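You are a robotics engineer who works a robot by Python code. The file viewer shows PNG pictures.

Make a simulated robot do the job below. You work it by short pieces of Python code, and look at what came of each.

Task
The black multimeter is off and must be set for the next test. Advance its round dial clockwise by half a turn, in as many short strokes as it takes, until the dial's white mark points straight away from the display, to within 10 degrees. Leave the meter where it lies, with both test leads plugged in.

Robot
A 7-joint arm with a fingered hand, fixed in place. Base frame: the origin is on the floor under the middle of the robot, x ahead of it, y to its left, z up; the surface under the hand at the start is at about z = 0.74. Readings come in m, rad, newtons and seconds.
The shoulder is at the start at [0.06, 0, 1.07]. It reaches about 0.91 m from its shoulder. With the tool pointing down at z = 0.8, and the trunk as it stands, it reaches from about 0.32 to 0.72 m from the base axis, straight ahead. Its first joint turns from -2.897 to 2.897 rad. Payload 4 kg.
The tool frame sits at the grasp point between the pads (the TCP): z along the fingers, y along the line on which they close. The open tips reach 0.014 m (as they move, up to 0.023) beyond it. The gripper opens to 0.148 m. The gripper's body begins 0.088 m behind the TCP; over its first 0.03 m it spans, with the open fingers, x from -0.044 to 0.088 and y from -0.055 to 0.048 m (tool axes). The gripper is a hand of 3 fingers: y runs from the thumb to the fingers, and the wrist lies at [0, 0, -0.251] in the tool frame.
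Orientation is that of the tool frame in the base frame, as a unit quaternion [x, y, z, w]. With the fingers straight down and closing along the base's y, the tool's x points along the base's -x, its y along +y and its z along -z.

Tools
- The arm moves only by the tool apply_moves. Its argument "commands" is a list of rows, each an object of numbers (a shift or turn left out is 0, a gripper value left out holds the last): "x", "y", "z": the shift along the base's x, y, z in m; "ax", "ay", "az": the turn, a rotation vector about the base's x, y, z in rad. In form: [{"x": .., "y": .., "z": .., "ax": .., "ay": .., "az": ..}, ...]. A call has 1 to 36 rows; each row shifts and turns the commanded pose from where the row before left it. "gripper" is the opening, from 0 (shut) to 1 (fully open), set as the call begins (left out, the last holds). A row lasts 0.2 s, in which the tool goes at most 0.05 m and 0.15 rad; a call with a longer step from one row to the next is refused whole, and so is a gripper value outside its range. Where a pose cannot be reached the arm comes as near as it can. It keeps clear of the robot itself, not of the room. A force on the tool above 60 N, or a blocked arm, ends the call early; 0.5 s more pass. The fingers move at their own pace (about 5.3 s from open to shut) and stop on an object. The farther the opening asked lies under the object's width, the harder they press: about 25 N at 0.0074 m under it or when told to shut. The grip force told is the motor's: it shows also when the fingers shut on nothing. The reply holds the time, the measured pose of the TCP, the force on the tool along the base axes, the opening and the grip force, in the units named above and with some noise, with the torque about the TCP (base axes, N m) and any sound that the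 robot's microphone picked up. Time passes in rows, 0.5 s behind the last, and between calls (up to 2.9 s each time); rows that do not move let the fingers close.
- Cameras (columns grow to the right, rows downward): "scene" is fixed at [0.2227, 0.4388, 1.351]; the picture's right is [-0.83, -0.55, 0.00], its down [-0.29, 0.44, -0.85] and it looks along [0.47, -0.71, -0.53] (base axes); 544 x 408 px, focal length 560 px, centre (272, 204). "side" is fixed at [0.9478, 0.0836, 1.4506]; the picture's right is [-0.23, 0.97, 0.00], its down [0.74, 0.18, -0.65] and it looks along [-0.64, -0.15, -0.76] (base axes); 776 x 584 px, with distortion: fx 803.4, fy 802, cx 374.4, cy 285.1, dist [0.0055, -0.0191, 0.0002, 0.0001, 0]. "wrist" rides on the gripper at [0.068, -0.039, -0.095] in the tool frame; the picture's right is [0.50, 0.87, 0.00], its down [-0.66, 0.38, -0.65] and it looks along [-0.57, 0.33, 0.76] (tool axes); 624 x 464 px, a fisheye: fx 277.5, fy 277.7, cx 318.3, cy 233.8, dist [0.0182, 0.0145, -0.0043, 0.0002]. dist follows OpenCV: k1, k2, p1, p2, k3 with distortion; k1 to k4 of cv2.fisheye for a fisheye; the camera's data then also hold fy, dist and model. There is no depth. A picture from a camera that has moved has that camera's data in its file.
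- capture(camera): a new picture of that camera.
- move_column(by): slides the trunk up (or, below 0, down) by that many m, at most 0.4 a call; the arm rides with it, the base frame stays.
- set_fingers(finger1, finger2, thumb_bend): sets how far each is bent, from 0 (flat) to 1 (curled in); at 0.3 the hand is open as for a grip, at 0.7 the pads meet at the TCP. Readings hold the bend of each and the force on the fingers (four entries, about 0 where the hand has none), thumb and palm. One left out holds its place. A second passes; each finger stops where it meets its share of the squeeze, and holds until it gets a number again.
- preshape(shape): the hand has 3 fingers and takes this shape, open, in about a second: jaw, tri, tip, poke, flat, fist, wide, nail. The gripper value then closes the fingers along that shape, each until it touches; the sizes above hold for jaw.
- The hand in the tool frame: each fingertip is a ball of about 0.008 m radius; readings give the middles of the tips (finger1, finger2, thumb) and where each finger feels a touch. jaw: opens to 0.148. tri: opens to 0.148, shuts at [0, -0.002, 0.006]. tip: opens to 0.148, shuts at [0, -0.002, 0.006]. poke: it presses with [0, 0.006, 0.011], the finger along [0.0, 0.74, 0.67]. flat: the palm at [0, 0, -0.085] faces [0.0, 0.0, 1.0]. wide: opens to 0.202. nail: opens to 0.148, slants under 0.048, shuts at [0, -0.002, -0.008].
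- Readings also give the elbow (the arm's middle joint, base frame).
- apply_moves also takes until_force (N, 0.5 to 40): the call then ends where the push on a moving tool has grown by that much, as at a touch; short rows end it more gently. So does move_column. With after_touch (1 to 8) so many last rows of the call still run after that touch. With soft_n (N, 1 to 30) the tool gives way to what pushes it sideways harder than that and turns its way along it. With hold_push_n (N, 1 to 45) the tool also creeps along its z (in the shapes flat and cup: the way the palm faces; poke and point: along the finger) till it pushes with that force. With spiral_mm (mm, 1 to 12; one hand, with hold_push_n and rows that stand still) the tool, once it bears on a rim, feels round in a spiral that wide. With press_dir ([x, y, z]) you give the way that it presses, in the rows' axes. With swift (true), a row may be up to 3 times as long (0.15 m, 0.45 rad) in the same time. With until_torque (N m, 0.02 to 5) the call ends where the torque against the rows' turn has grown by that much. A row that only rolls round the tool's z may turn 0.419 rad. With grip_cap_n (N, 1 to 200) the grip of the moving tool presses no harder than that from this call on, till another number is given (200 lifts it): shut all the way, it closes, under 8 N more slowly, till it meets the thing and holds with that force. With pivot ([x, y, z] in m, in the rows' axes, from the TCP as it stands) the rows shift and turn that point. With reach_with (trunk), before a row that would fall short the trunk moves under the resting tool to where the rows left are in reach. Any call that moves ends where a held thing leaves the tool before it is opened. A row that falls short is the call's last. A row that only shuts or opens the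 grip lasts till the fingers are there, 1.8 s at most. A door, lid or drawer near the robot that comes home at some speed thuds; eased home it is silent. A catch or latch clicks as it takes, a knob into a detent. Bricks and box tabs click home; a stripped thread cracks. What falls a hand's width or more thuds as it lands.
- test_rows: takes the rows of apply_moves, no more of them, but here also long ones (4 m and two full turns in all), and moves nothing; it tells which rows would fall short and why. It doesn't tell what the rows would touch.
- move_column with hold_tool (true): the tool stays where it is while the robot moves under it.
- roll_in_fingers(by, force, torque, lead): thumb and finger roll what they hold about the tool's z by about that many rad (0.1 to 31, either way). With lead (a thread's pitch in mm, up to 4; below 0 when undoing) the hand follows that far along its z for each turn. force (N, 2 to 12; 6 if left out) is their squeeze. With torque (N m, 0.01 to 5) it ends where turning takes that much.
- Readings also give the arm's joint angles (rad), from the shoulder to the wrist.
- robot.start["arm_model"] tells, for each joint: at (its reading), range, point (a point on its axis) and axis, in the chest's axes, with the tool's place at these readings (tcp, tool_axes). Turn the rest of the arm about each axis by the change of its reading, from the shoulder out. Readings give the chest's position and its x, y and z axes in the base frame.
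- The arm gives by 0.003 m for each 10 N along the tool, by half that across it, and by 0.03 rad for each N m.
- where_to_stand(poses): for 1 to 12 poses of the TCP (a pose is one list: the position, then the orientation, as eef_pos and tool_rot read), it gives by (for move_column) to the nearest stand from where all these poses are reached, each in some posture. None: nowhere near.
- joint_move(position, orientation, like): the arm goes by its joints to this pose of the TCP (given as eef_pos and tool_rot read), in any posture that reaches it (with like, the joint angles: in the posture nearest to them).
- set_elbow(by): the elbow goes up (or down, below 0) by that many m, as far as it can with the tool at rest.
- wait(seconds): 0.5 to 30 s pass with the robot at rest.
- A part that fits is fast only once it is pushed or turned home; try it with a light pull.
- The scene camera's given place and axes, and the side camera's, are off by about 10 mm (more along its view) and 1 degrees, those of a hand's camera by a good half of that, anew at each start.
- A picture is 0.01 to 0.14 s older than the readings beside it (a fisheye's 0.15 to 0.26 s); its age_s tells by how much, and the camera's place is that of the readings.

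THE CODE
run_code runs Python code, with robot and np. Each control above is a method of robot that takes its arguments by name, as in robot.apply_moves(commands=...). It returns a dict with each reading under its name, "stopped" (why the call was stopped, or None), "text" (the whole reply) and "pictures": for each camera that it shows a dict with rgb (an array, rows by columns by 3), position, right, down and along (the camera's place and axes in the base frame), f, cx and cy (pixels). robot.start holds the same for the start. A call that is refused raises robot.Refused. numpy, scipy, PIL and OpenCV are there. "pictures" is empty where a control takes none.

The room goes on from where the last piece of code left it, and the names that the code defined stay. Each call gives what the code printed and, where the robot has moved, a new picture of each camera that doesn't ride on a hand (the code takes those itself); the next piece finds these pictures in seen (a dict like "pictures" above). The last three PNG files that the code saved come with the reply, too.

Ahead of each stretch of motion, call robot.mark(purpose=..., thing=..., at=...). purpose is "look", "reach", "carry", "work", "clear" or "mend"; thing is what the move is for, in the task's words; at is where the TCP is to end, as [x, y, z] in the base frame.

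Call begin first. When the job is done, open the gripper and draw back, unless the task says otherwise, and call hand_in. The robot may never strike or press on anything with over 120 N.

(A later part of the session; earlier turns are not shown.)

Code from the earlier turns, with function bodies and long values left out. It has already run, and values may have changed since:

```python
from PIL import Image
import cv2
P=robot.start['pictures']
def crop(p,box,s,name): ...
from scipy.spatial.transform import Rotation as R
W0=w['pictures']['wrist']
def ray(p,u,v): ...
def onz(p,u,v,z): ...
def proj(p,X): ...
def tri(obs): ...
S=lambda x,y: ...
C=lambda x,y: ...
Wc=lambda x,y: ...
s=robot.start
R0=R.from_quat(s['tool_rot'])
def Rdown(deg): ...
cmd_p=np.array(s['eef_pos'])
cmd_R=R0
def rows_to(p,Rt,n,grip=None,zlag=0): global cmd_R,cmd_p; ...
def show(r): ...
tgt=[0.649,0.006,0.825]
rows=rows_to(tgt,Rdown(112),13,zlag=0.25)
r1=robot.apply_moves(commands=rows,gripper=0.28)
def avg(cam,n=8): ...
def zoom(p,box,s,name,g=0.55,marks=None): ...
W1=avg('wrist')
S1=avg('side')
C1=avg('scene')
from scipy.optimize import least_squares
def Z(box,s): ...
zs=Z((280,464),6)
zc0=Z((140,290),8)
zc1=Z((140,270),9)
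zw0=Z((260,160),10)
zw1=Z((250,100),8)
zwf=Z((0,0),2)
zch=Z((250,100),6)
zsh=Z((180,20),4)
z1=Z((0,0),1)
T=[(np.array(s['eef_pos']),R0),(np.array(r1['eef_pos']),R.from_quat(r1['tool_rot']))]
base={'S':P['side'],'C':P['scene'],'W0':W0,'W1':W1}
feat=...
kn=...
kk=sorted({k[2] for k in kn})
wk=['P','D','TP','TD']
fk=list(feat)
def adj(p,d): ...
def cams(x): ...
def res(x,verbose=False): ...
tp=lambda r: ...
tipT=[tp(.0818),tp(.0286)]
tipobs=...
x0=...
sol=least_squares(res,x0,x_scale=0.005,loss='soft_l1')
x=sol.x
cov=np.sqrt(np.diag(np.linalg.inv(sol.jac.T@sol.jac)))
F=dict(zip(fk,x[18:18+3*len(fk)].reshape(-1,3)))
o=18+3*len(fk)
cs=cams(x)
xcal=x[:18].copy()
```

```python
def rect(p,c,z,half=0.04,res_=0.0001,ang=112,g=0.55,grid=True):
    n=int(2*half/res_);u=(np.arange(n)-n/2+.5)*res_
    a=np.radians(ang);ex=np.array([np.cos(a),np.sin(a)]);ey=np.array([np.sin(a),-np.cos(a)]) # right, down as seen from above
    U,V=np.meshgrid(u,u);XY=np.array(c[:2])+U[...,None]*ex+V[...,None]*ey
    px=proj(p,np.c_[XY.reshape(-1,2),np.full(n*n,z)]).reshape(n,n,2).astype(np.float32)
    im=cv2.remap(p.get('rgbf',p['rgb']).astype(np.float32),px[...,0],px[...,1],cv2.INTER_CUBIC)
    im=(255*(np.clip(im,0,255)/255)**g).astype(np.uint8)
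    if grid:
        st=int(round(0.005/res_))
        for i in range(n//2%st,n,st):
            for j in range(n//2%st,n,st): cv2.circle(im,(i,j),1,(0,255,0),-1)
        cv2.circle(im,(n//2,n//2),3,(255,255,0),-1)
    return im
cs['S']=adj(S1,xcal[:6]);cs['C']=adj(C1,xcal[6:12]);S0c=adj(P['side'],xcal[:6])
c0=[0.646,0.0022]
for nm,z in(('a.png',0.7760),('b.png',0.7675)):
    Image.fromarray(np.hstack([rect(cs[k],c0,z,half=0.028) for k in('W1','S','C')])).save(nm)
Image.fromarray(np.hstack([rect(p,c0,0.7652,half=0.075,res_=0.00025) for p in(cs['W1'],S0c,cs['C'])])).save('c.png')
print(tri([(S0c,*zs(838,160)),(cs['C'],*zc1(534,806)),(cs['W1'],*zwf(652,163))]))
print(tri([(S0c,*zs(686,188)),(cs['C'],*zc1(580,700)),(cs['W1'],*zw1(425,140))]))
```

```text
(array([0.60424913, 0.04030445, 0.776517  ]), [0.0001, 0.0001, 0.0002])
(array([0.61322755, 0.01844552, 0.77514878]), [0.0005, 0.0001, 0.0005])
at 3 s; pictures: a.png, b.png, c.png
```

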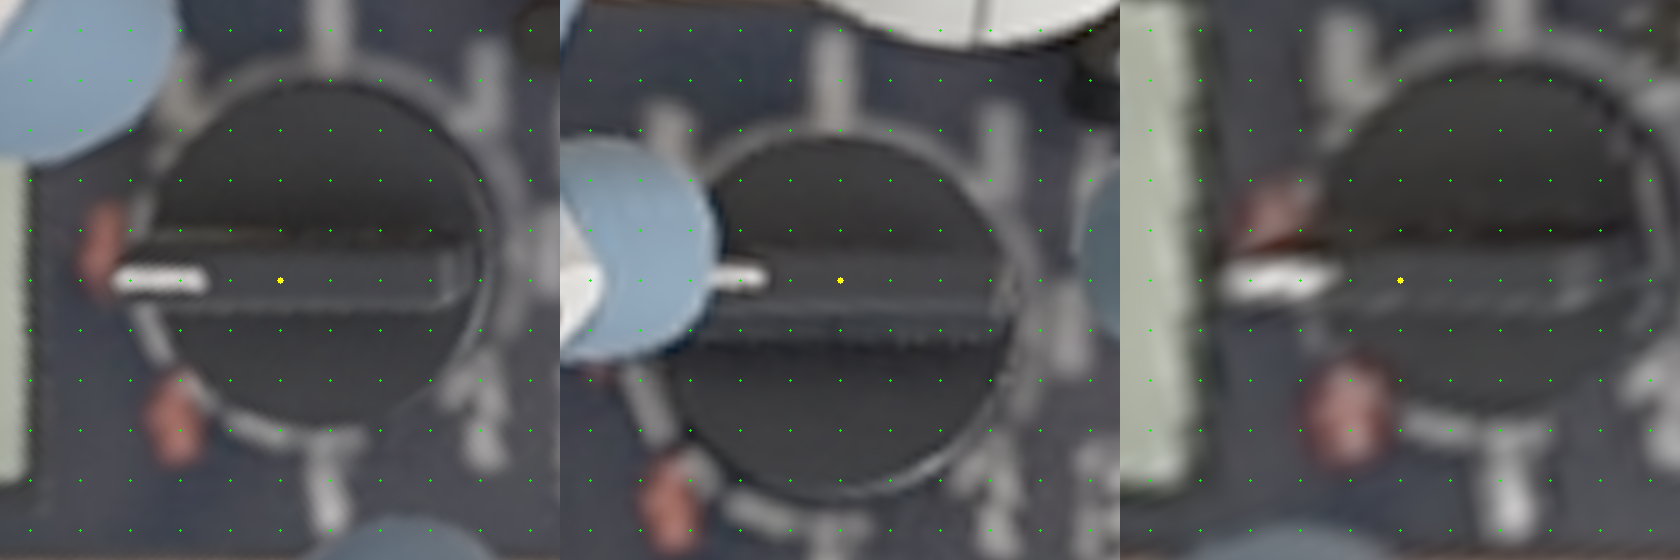

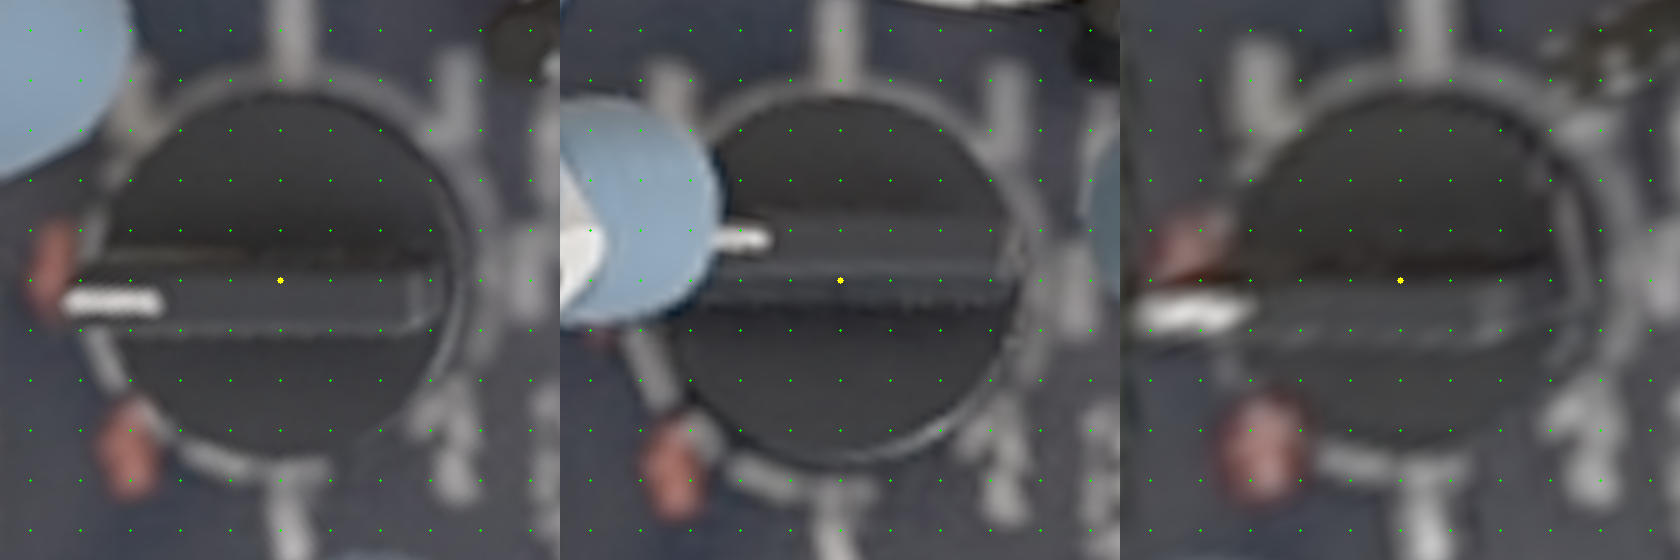

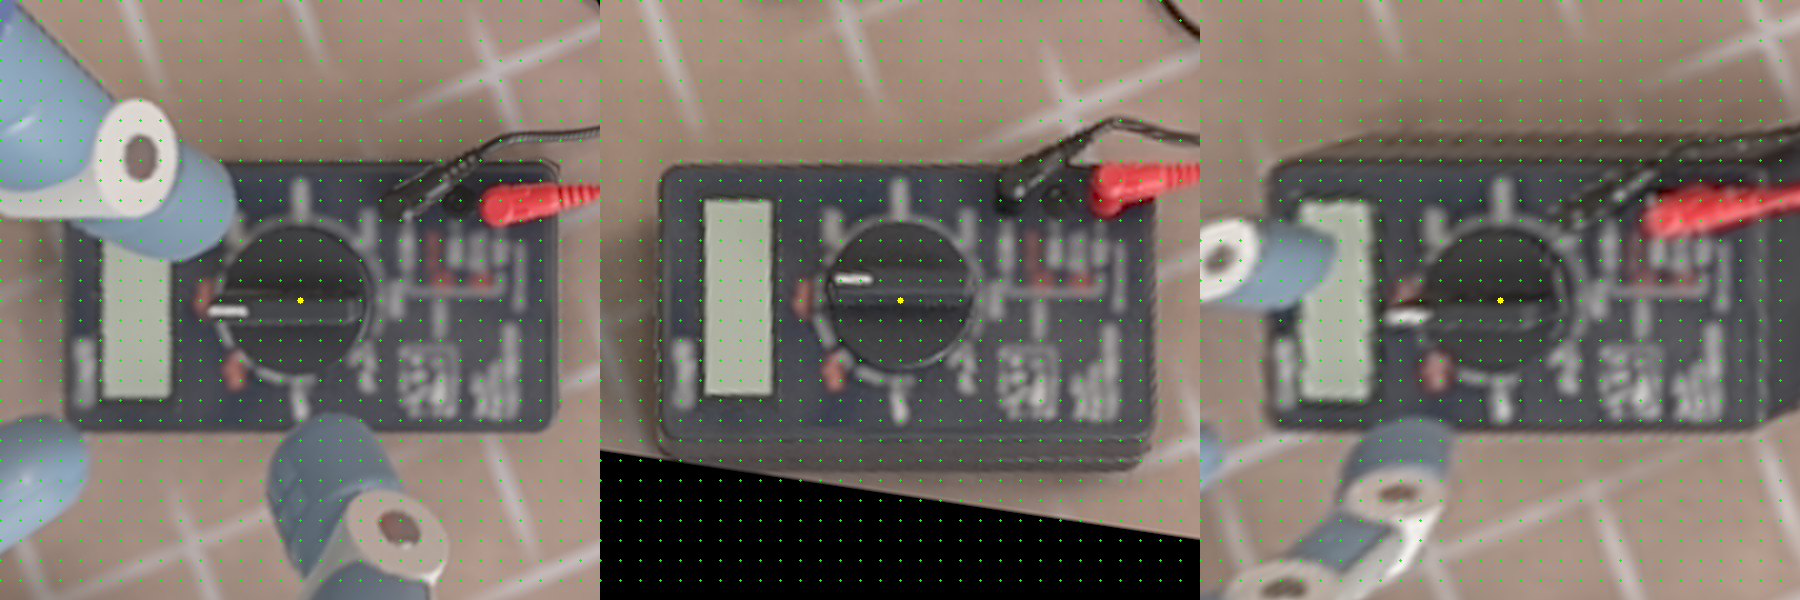

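```python
DC=np.array([0.646,0.0022])
yt=np.array([np.cos(np.radians(22)),np.sin(np.radians(22))])
g=DC+0.00375*yt
robot.mark(purpose='reach',thing='the round dial of the black multimeter',at=[float(g[0]),float(g[1]),0.783])
d=g-np.array([0.6459,0.0051])
dz=[-0.005]*6+[-0.004,-0.003,-0.002]+[-0.001]*7
fr=[0.3,0.3,0.25,0.15]+[0]*20
rows=[dict(x=float(d[0]*f),y=float(d[1]*f),z=z) for z,f in zip(dz,fr)]
r2=robot.apply_moves(commands=rows,gripper=0.176,until_force=2.5);show(r2)
W2=adj(avg('wrist'),xcal[12:18]);C2=adj(avg('scene'),xcal[6:12]);S2=adj(avg('side'),xcal[:6])
zoom(W2,(200,90,440,310),5,'a.png');zoom(C2,(140,280,260,400),8,'b.png');zoom(S2,(280,464,470,584),6,'c.png')
```

```text
clock: 6.5
eef_pos: [0.6504, 0.0036, 0.7817]
tool_rot: [0.558, 0.83, 0.001, 0.002]
force: [0.9, -0.4, 0.0]
torque: [0.0, -0.02, -0.02]
width: 0.0266
grasp_force: 0.0
shape: jaw
bend: [0.63, 0.63, 0.63]
finger forces: [0.0, 0.0, 0.1, 0.0, 0.3, 0.0]
fingertips: [[0.0178, 0.0101, 0.0054], [-0.0175, 0.0101, 0.0058], [0.0002, -0.0211, 0.0062]]
joint angles: [-0.098, 1.094, -0.129, 1.18, 0.133, 0.871, -0.435]
elbow: [0.3763, 0.0262, 1.1942]
joints allow a turn about the tool's z of: [3.84, -2.967]
trunk travel left (down, up): [-0.505, 0.085]
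chest position: [0.0032, -0.0113, 1.0911]
chest axes: [[1.0, 0.0001, -0.0036], [0.0, 0.9999, 0.0108], [0.0036, -0.0108, 0.9999]]
stopped in row 15: the force on the tool changed by as much as was asked; the commanded pose now lies on the row's line, as far along as the tool got
at 7 s; pictures: scene, side, a.png, b.png, c.png
```

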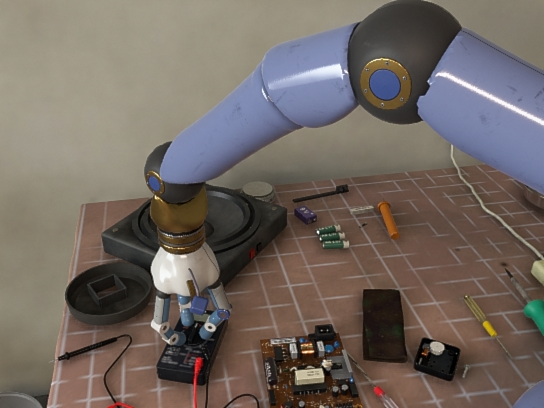

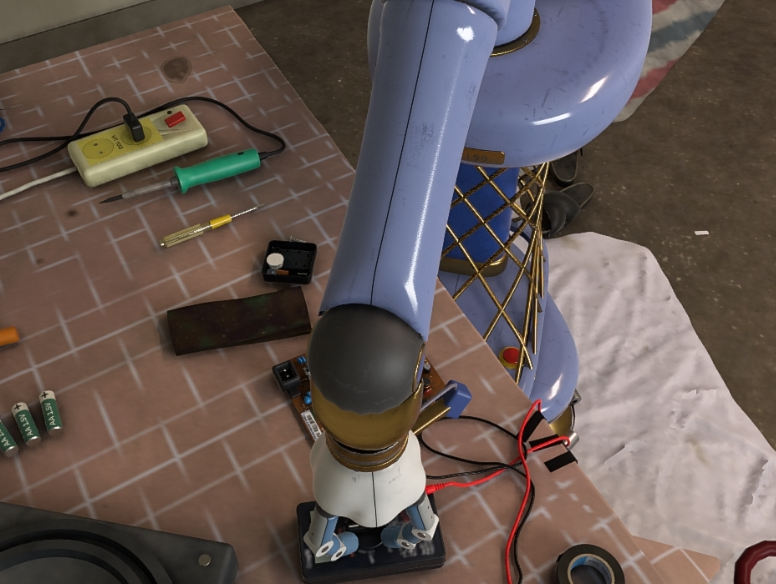

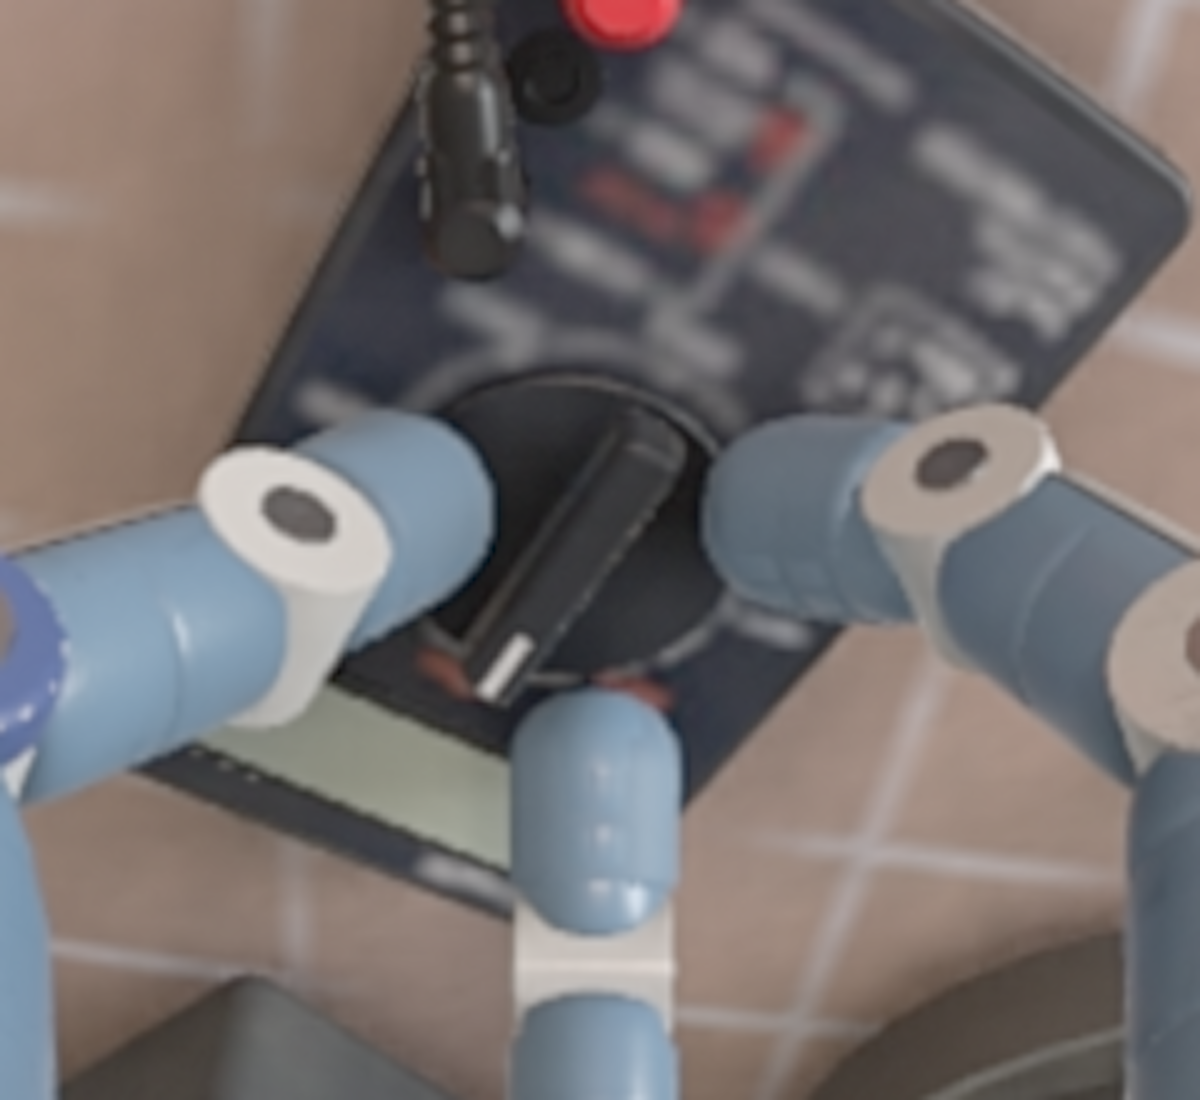

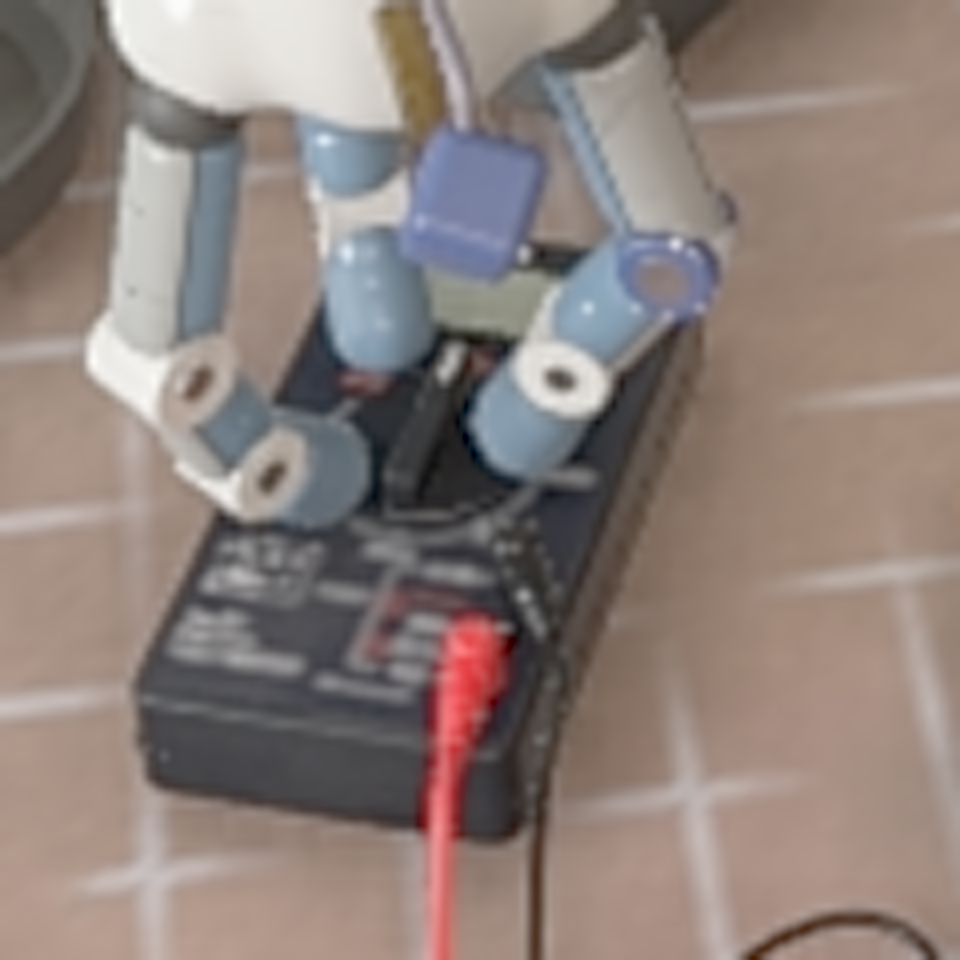

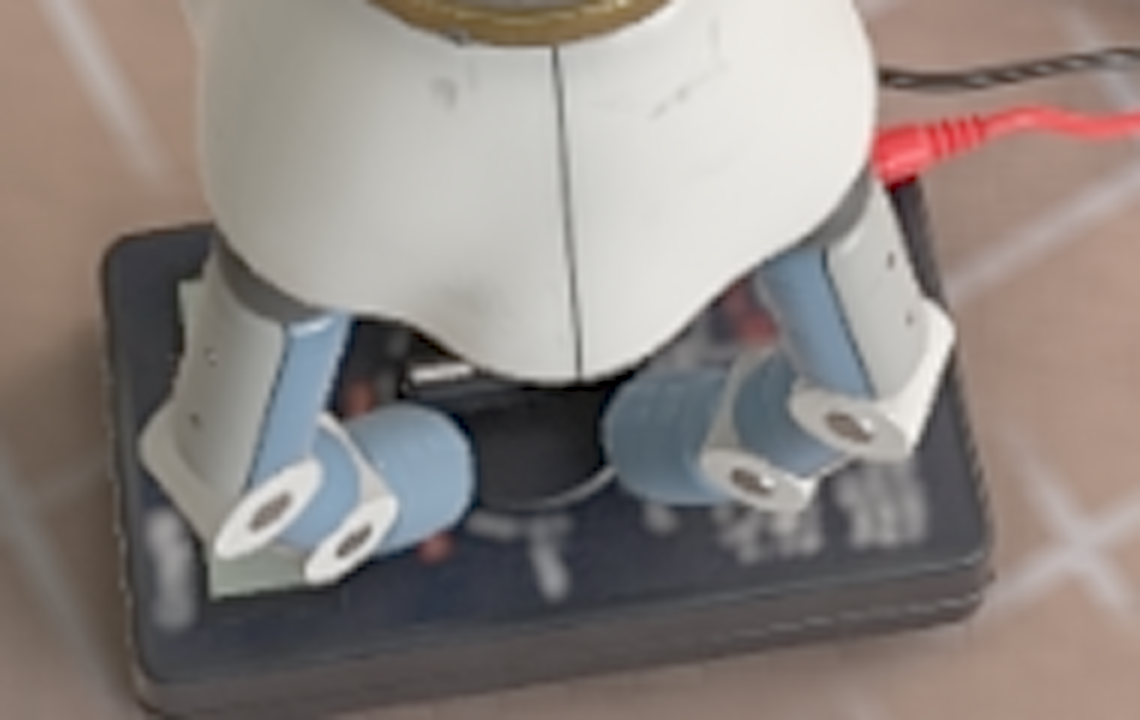

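```python
robot.mark(purpose='reach',thing='the round dial of the black multimeter',at=[0.6497,0.0036,0.7819])
r3=robot.apply_moves(commands=[dict(x=-0.0005,z=0.0002),{},{},{},{}],gripper=0.0,grip_cap_n=12);show(r3)
def look():
    global W,Cc,Sc
    W=adj(avg('wrist'),xcal[12:18]);Cc=adj(avg('scene'),xcal[6:12]);Sc=adj(avg('side'),xcal[:6])
    zoom(W,(200,90,440,310),5,'a.png');zoom(Cc,(140,280,260,400),8,'b.png');zoom(Sc,(280,464,470,584),6,'c.png')
look();W3,C3,S3=W,Cc,Sc
```

```text
clock: 10.2
eef_pos: [0.6507, 0.0042, 0.7819]
tool_rot: [0.558, 0.83, 0.0, 0.003]
force: [1.9, -1.7, 2.0]
mean force: [0.09, -0.42, 0.85]
torque: [-0.03, 0.01, 0.0]
width: 0.0094
grasp_force: 7.0
shape: jaw
bend: [0.71, 0.71, 0.64]
finger forces: [0.1, 0.0, 0.1, 0.0, 3.3, 0.1]
fingertips: [[0.0063, 0.0013, 0.0047], [-0.006, 0.0019, 0.0063], [0.0006, -0.0171, 0.0046]]
touch: [-, -, [-0.0005, -0.0109, 0.0066]]
joint angles: [-0.099, 1.093, -0.129, 1.183, 0.133, 0.869, -0.433]
elbow: [0.375, 0.027, 1.195]
joints allow a turn about the tool's z of: [3.84, -2.967]
trunk travel left (down, up): [-0.505, 0.085]
chest position: [0.0032, -0.0115, 1.0912]
chest axes: [[1.0, -0.0001, -0.0035], [0.0001, 0.9999, 0.011], [0.0035, -0.011, 0.9999]]
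at 10 s; pictures: scene, side, a.png, b.png, c.png
```

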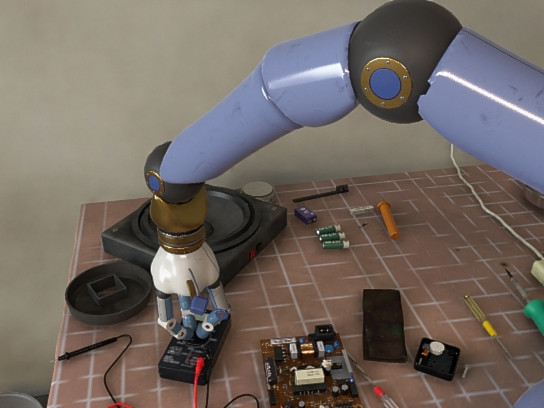

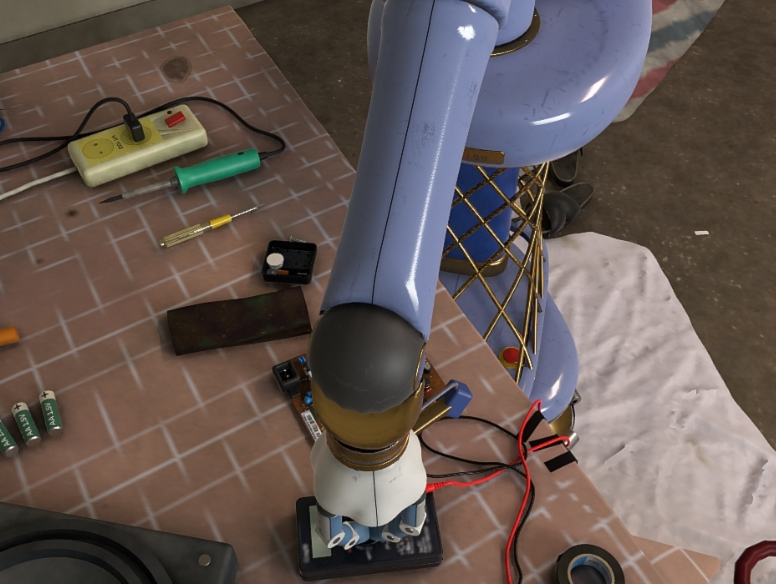

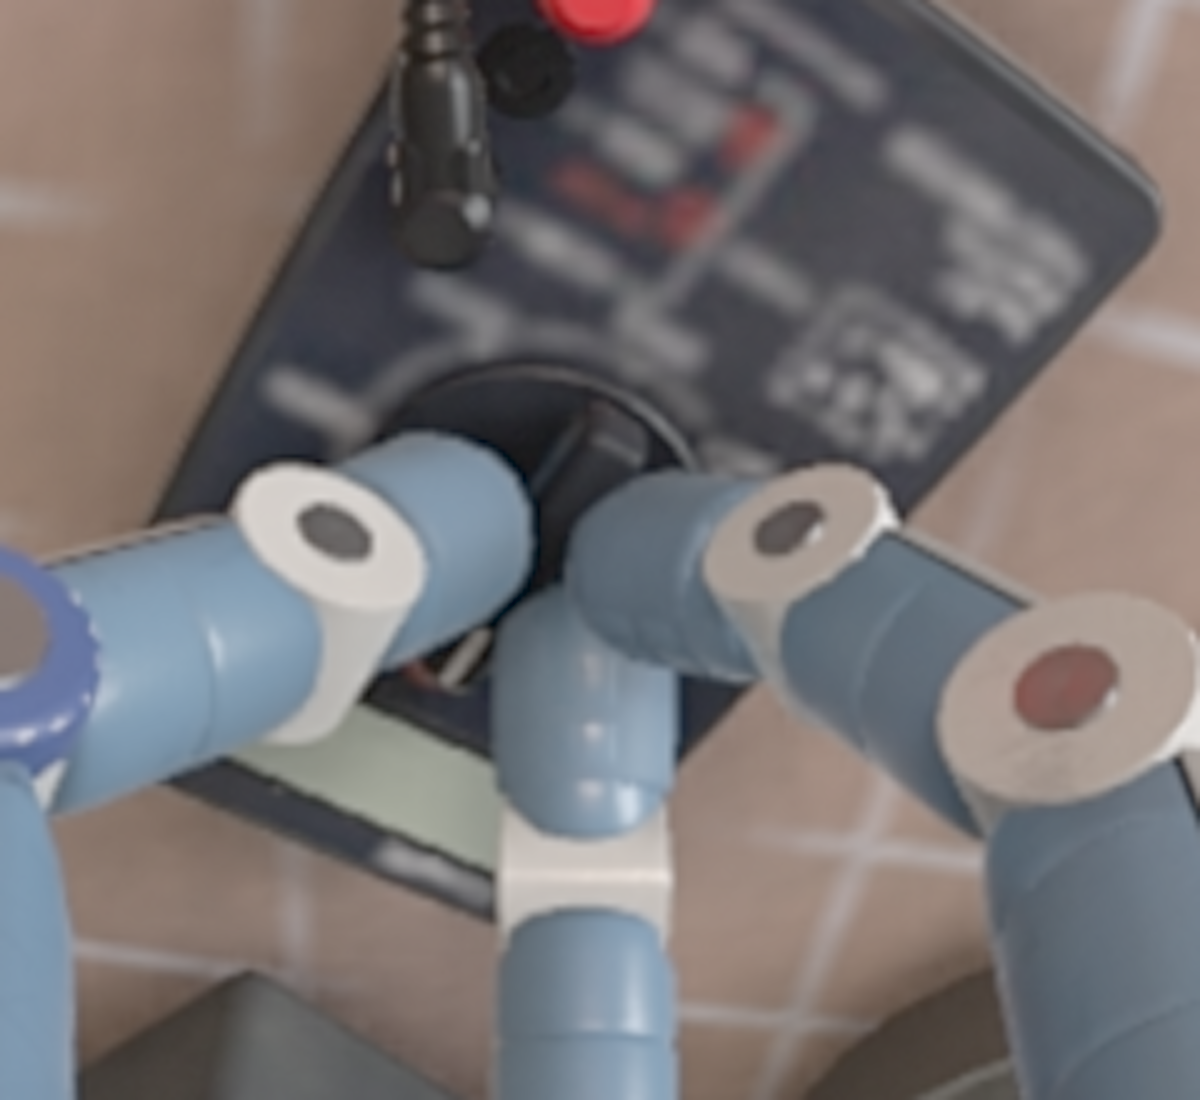

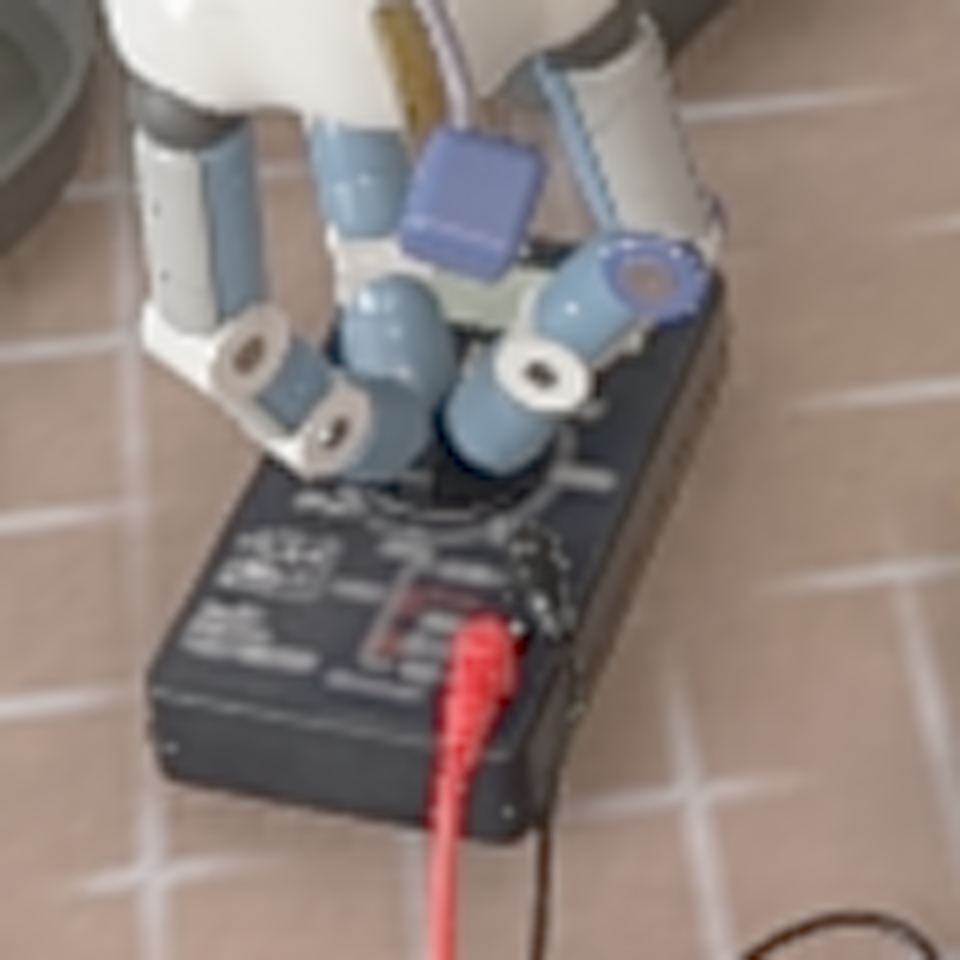

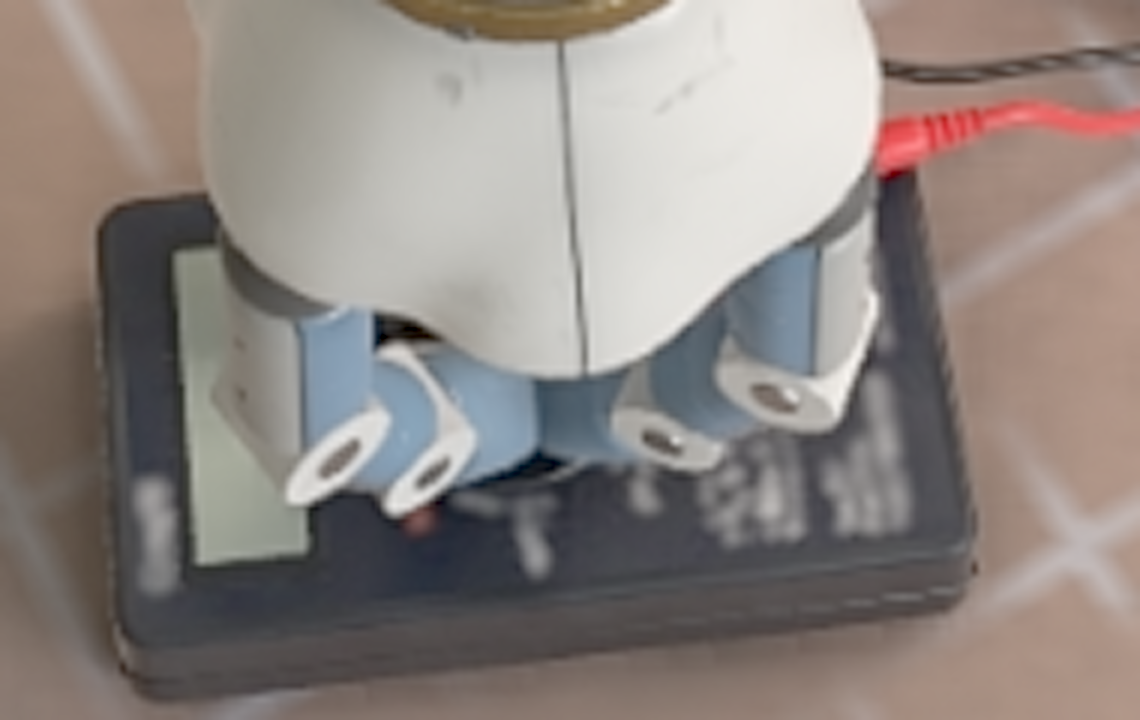

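```python
def meter_pose(p,ref,refc=DC,mask_fn=None,init=(0,0,0),half=0.062,rs=0.0004):
    A=rect(ref,refc,0.7652,half,rs,grid=False).astype(np.float32);n=A.shape[0]
    u=(np.arange(n)-n/2+.5)*rs;U,V=np.meshgrid(u,u)
    m=(np.abs(V)<0.032)&(U>-0.058)&(np.hypot(U,V)>0.022)&mask_fn(U,V)
    def f(q):
        a=np.radians(112+q[2]);ex=np.array([np.cos(a),np.sin(a)]);ey=np.array([np.sin(a),-np.cos(a)])
        XY=refc+q[:2]/1000+U[m][:,None]*ex+V[m][:,None]*ey
        px=proj(p,np.c_[XY,np.full(len(XY),0.7652)])
        from scipy.ndimage import map_coordinates
        b=255*(np.clip(map_coordinates(p['rgbf'].mean(2),px.T[::-1],order=1,mode='nearest'),0,255)/255)**.55
        a_=A.mean(2)[m];return (b-np.median(b))-(a_-np.median(a_))
    so=least_squares(f,np.array(init,float),loss='cauchy',f_scale=8,diff_step=None,x_scale=1)
    return so.x,np.median(np.abs(so.fun))
mk=lambda U,V:(U>0.022)&(V>-0.018)
print('W2',meter_pose(W2,cs['W1'],mask_fn=mk))
print('W3',meter_pose(W3,cs['W1'],mask_fn=mk,init=(-3.5,-1.5,-1)))
print('C3',meter_pose(C3,cs['C'],mask_fn=mk,init=(-3.5,-1.5,-1)))
print('S3',meter_pose(S3,S0c,mask_fn=lambda U,V:(V>0.018)|(U<-0.044),init=(-3.5,-1.5,-1)))
zw=Z((200,90),5);zc=Z((140,280),8)
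Tp=np.array(r3['eef_pos']);TR=R.from_quat(r3['tool_rot'])
for nm,o in dict(f1D=[(W3,*zw(786,528)),(C3,*zc(334,432))],f1P=[(W3,*zw(1066,687)),(C3,*zc(250,354))],tD=[(W3,*zw(334,532)),(C3,*zc(541,374))]).items():
    X,e=tri(o);print(nm,X,e,TR.inv().apply(X-Tp))
print('plug top',tri([(W2,*zw(476,238)),(S0c,*zs(682,187)),(cs['W1'],*zw1(428,147))]))
print(W3['position'],W2['position'])
```

```text
W2 (array([-1.26542653,  0.35986809,  0.20790615]), np.float64(2.985133845387203))
W3 (array([-5.22329171, -1.09587968, -1.70381723]), np.float64(2.782084078528264))
C3 (array([-2.78501952, -2.22431907, -1.75011243]), np.float64(3.4878767813508986))
S3 (array([-2.85158467, -2.25053388, -1.95127453]), np.float64(5.797460350643405))
f1D [0.64091486 0.0299634  0.79446798] [0.0013, 0.0013] [ 0.02748819  0.00070495 -0.0127027 ]
f1P [0.64425951 0.04485112 0.82159893] [0.0013, 0.0013] [ 0.03987719  0.00951225 -0.03986635]
tD [0.61436955 0.00745514 0.80487525] [0.0001, 0.0001] [ 0.01661194 -0.03233746 -0.02316661]
plug top (array([0.6131809 , 0.01820152, 0.77472559]), [0.0007, 0.0001, 0.0008])
[0.58365866 0.05437091 0.8844039 ] [0.58475905 0.05284278 0.88390572]
at 10 s; pictures: none, as the robot has not moved
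```

```python
DC2=np.array([0.6432,0.0]);off=np.array([-0.0005,-0.008,0]);hand=112.0
def turn(deg,n,push=6,**kw):
    global hand
    pv=Rdown(hand).apply(off);end=np.r_[DC2,0.781]-Rdown(hand-deg).apply(off)
    robot.mark(purpose='work',thing='the round dial of the black multimeter',at=[float(v) for v in end])
    wts=np.ones(n);wts[0]=wts[-1]=0.5
    if kw.pop('slow',False): wts[:3]=[0.1,0.3,0.6]
    wts/=wts.sum()
    r=robot.apply_moves(commands=[dict(az=float(-np.radians(deg)*k)) for k in wts],pivot=[float(v) for v in pv],hold_push_n=push,**kw)
    hand-=deg;show(r);return r
r4=turn(45,10,slow=True);look();W4,C4,S4=W,Cc,Sc
print('C',meter_pose(Cc,cs['C'],mask_fn=mk,init=(-3,-2,-2)))
print('S',meter_pose(Sc,S0c,mask_fn=lambda U,V:(V>0.018)|(U<-0.044),init=(-3,-2,-2)))
```

```text
clock: 12.7
eef_pos: [0.6515, -0.0009, 0.7823]
tool_rot: [0.832, 0.554, -0.001, 0.0]
force: [1.0, -2.3, 6.3]
torque: [-0.03, 0.02, 0.0]
width: 0.0085
grasp_force: 5.1
shape: jaw
bend: [0.71, 0.71, 0.65]
finger forces: [0.0, 0.0, 0.1, 0.0, 6.7, 0.1]
fingertips: [[0.0059, 0.0023, 0.0068], [-0.0063, 0.0026, 0.0055], [0.0, -0.0153, 0.0045]]
touch: [-, -, [0.0003, -0.01, 0.0072]]
joint angles: [-0.171, 1.114, -0.283, 1.173, 0.309, 0.894, 0.243]
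elbow: [0.3717, 0.0438, 1.1876]
joints allow a turn about the tool's z of: [3.142, -3.84]
trunk travel left (down, up): [-0.505, 0.085]
chest position: [0.0028, -0.0115, 1.0912]
chest axes: [[1.0, -0.0001, -0.0032], [0.0002, 0.9999, 0.011], [0.0032, -0.011, 0.9999]]
C (array([-2.94474109, -2.24211015, -1.85875342]), np.float64(2.929990158206735))
S (array([-2.93561308, -2.12967893, -2.0040286 ]), np.float64(15.60025894877657))
at 13 s; pictures: scene, side, a.png, b.png, c.png
```

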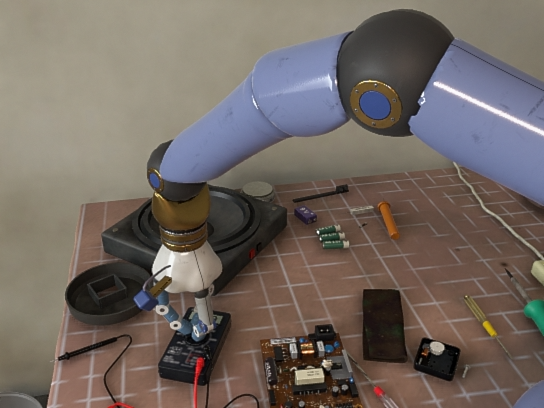

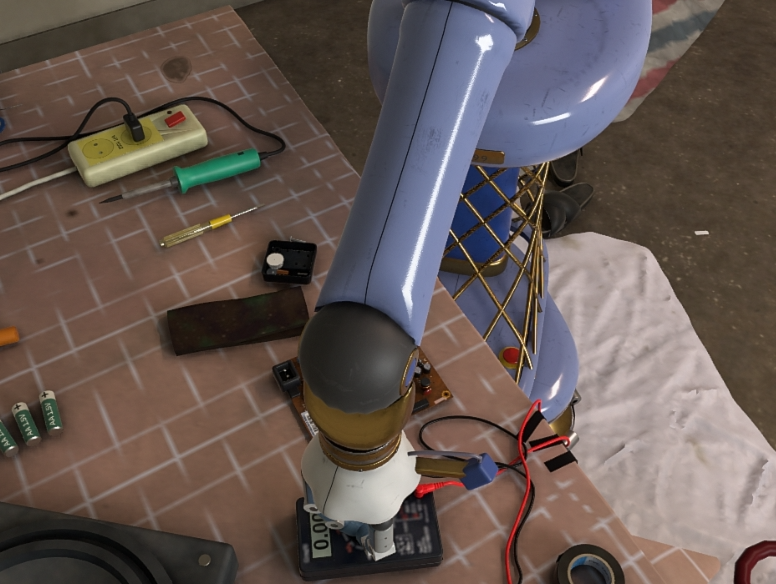

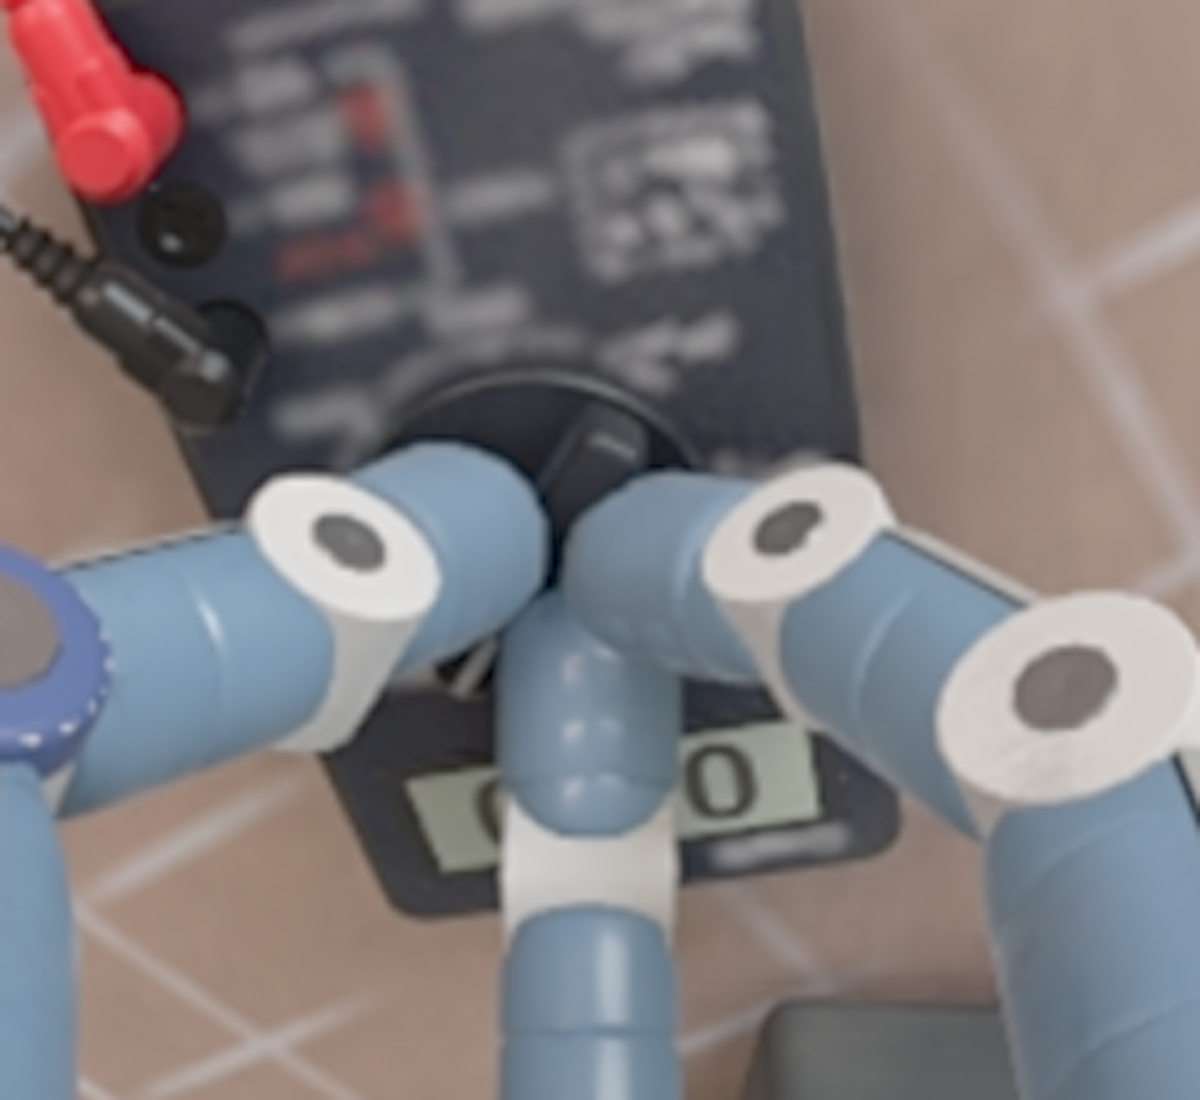

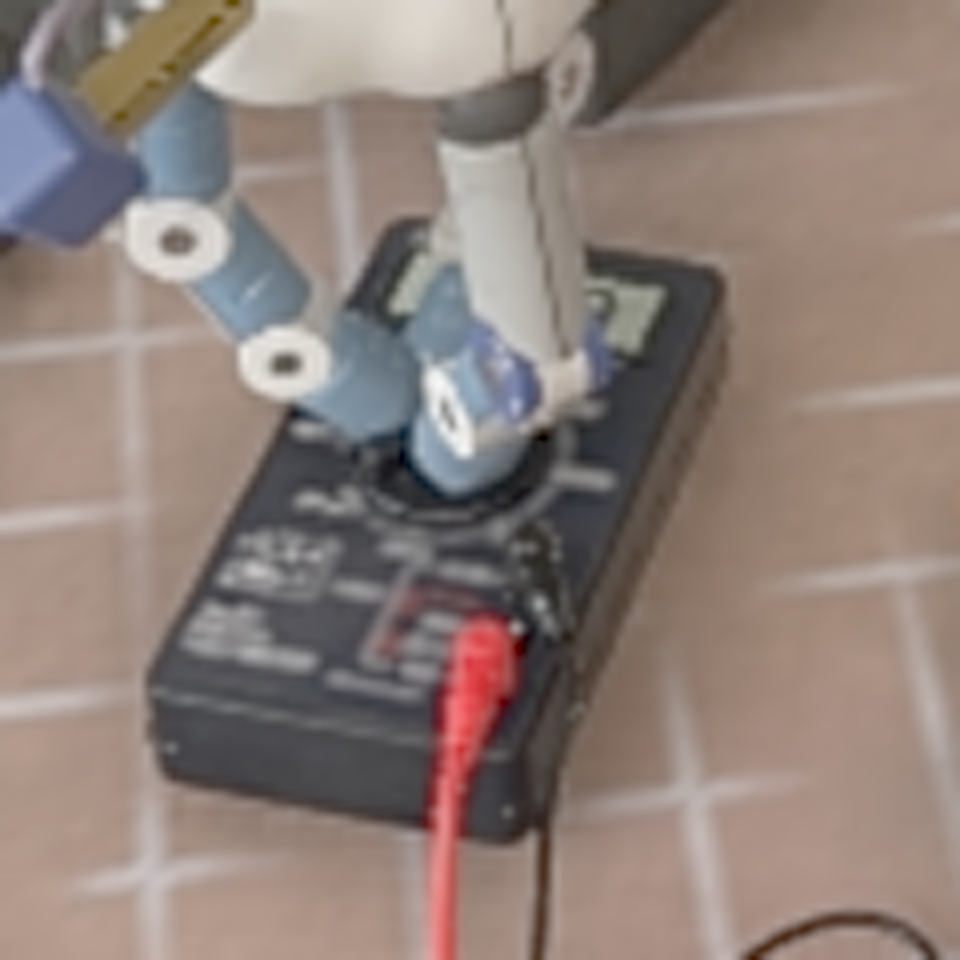

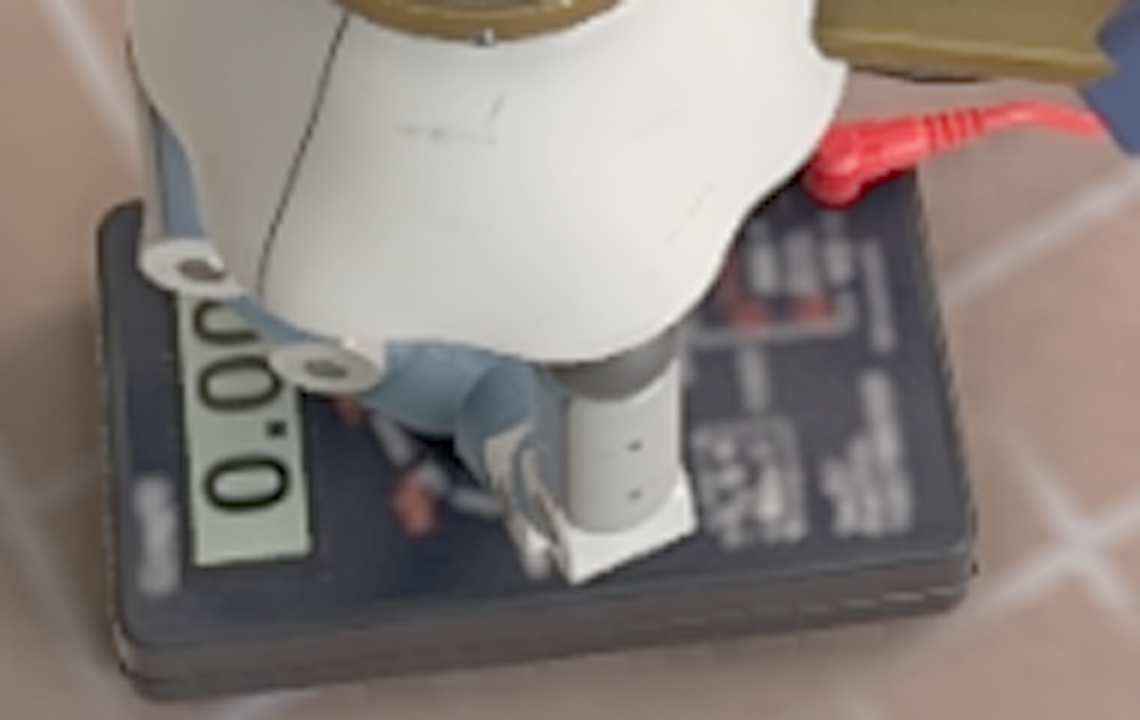

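```python
print('plug top',tri([(W3,*zw(440,228)),(W4,*zw(197,391))]),tri([(W3,*zw(440,228)),(W4,*zw(197,391)),(C4,*zc(533,543))]))
print('jack',tri([(W3,*zw(525,70)),(W4,*zw(181,223))]))
print('f1 DIP cap',tri([(W4,*zw(787,528)),(C4,*zc(285,363))]))
Tp=np.array(r4['eef_pos']);TR=R.from_quat(r4['tool_rot'])
for p,px,a,sd in((C4,zc(285,363),30,-1),(W4,zw(787,528),30,-1),(S4,zs(325,369),150,-1)):
    o,d=ray(p,*px);o=TR.inv().apply(o-Tp);d=TR.inv().apply(d);a=np.radians(a);t=np.array([-np.sin(a),np.cos(a),0])
    X=o+d*(sd*0.0083-o@t)/(d@t);print(X@[np.cos(a),np.sin(a),0],X[2])
Image.fromarray(np.hstack([rect(W3,DC2,0.776,half=0.03,ang=112),rect(W4,DC2,0.776,half=0.03,ang=67)])).save('a.png')
print(robot.test_rows(commands=[{'x':-0.008,'y':-0.006,'az':-1.2},{'x':-0.008,'y':0.004,'az':-1.3}])['text'])
```

```text
plug top (array([0.60923925, 0.01766329, 0.77275703]), [0.0005, 0.0005]) (array([0.60937736, 0.01851056, 0.77575318]), [0.0007, 0.0012, 0.001])
jack (array([0.60482363, 0.02959286, 0.76116643]), [0.0005, 0.0005])
f1 DIP cap (array([0.66043024, 0.02320016, 0.79493492]), [0.001, 0.001])
0.02171842827905795 -0.0086626816900367
0.02072517939769252 -0.002912900591839754
0.022653552933456902 -0.014760005430372702
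every row is in reach
fingertips at the last pose, as now bent (base frame): [[0.633, -0.009, 0.774], [0.63, 0.003, 0.774], [0.65, 0.001, 0.775]]
at 13 s; pictures: scene, side, a.png
```

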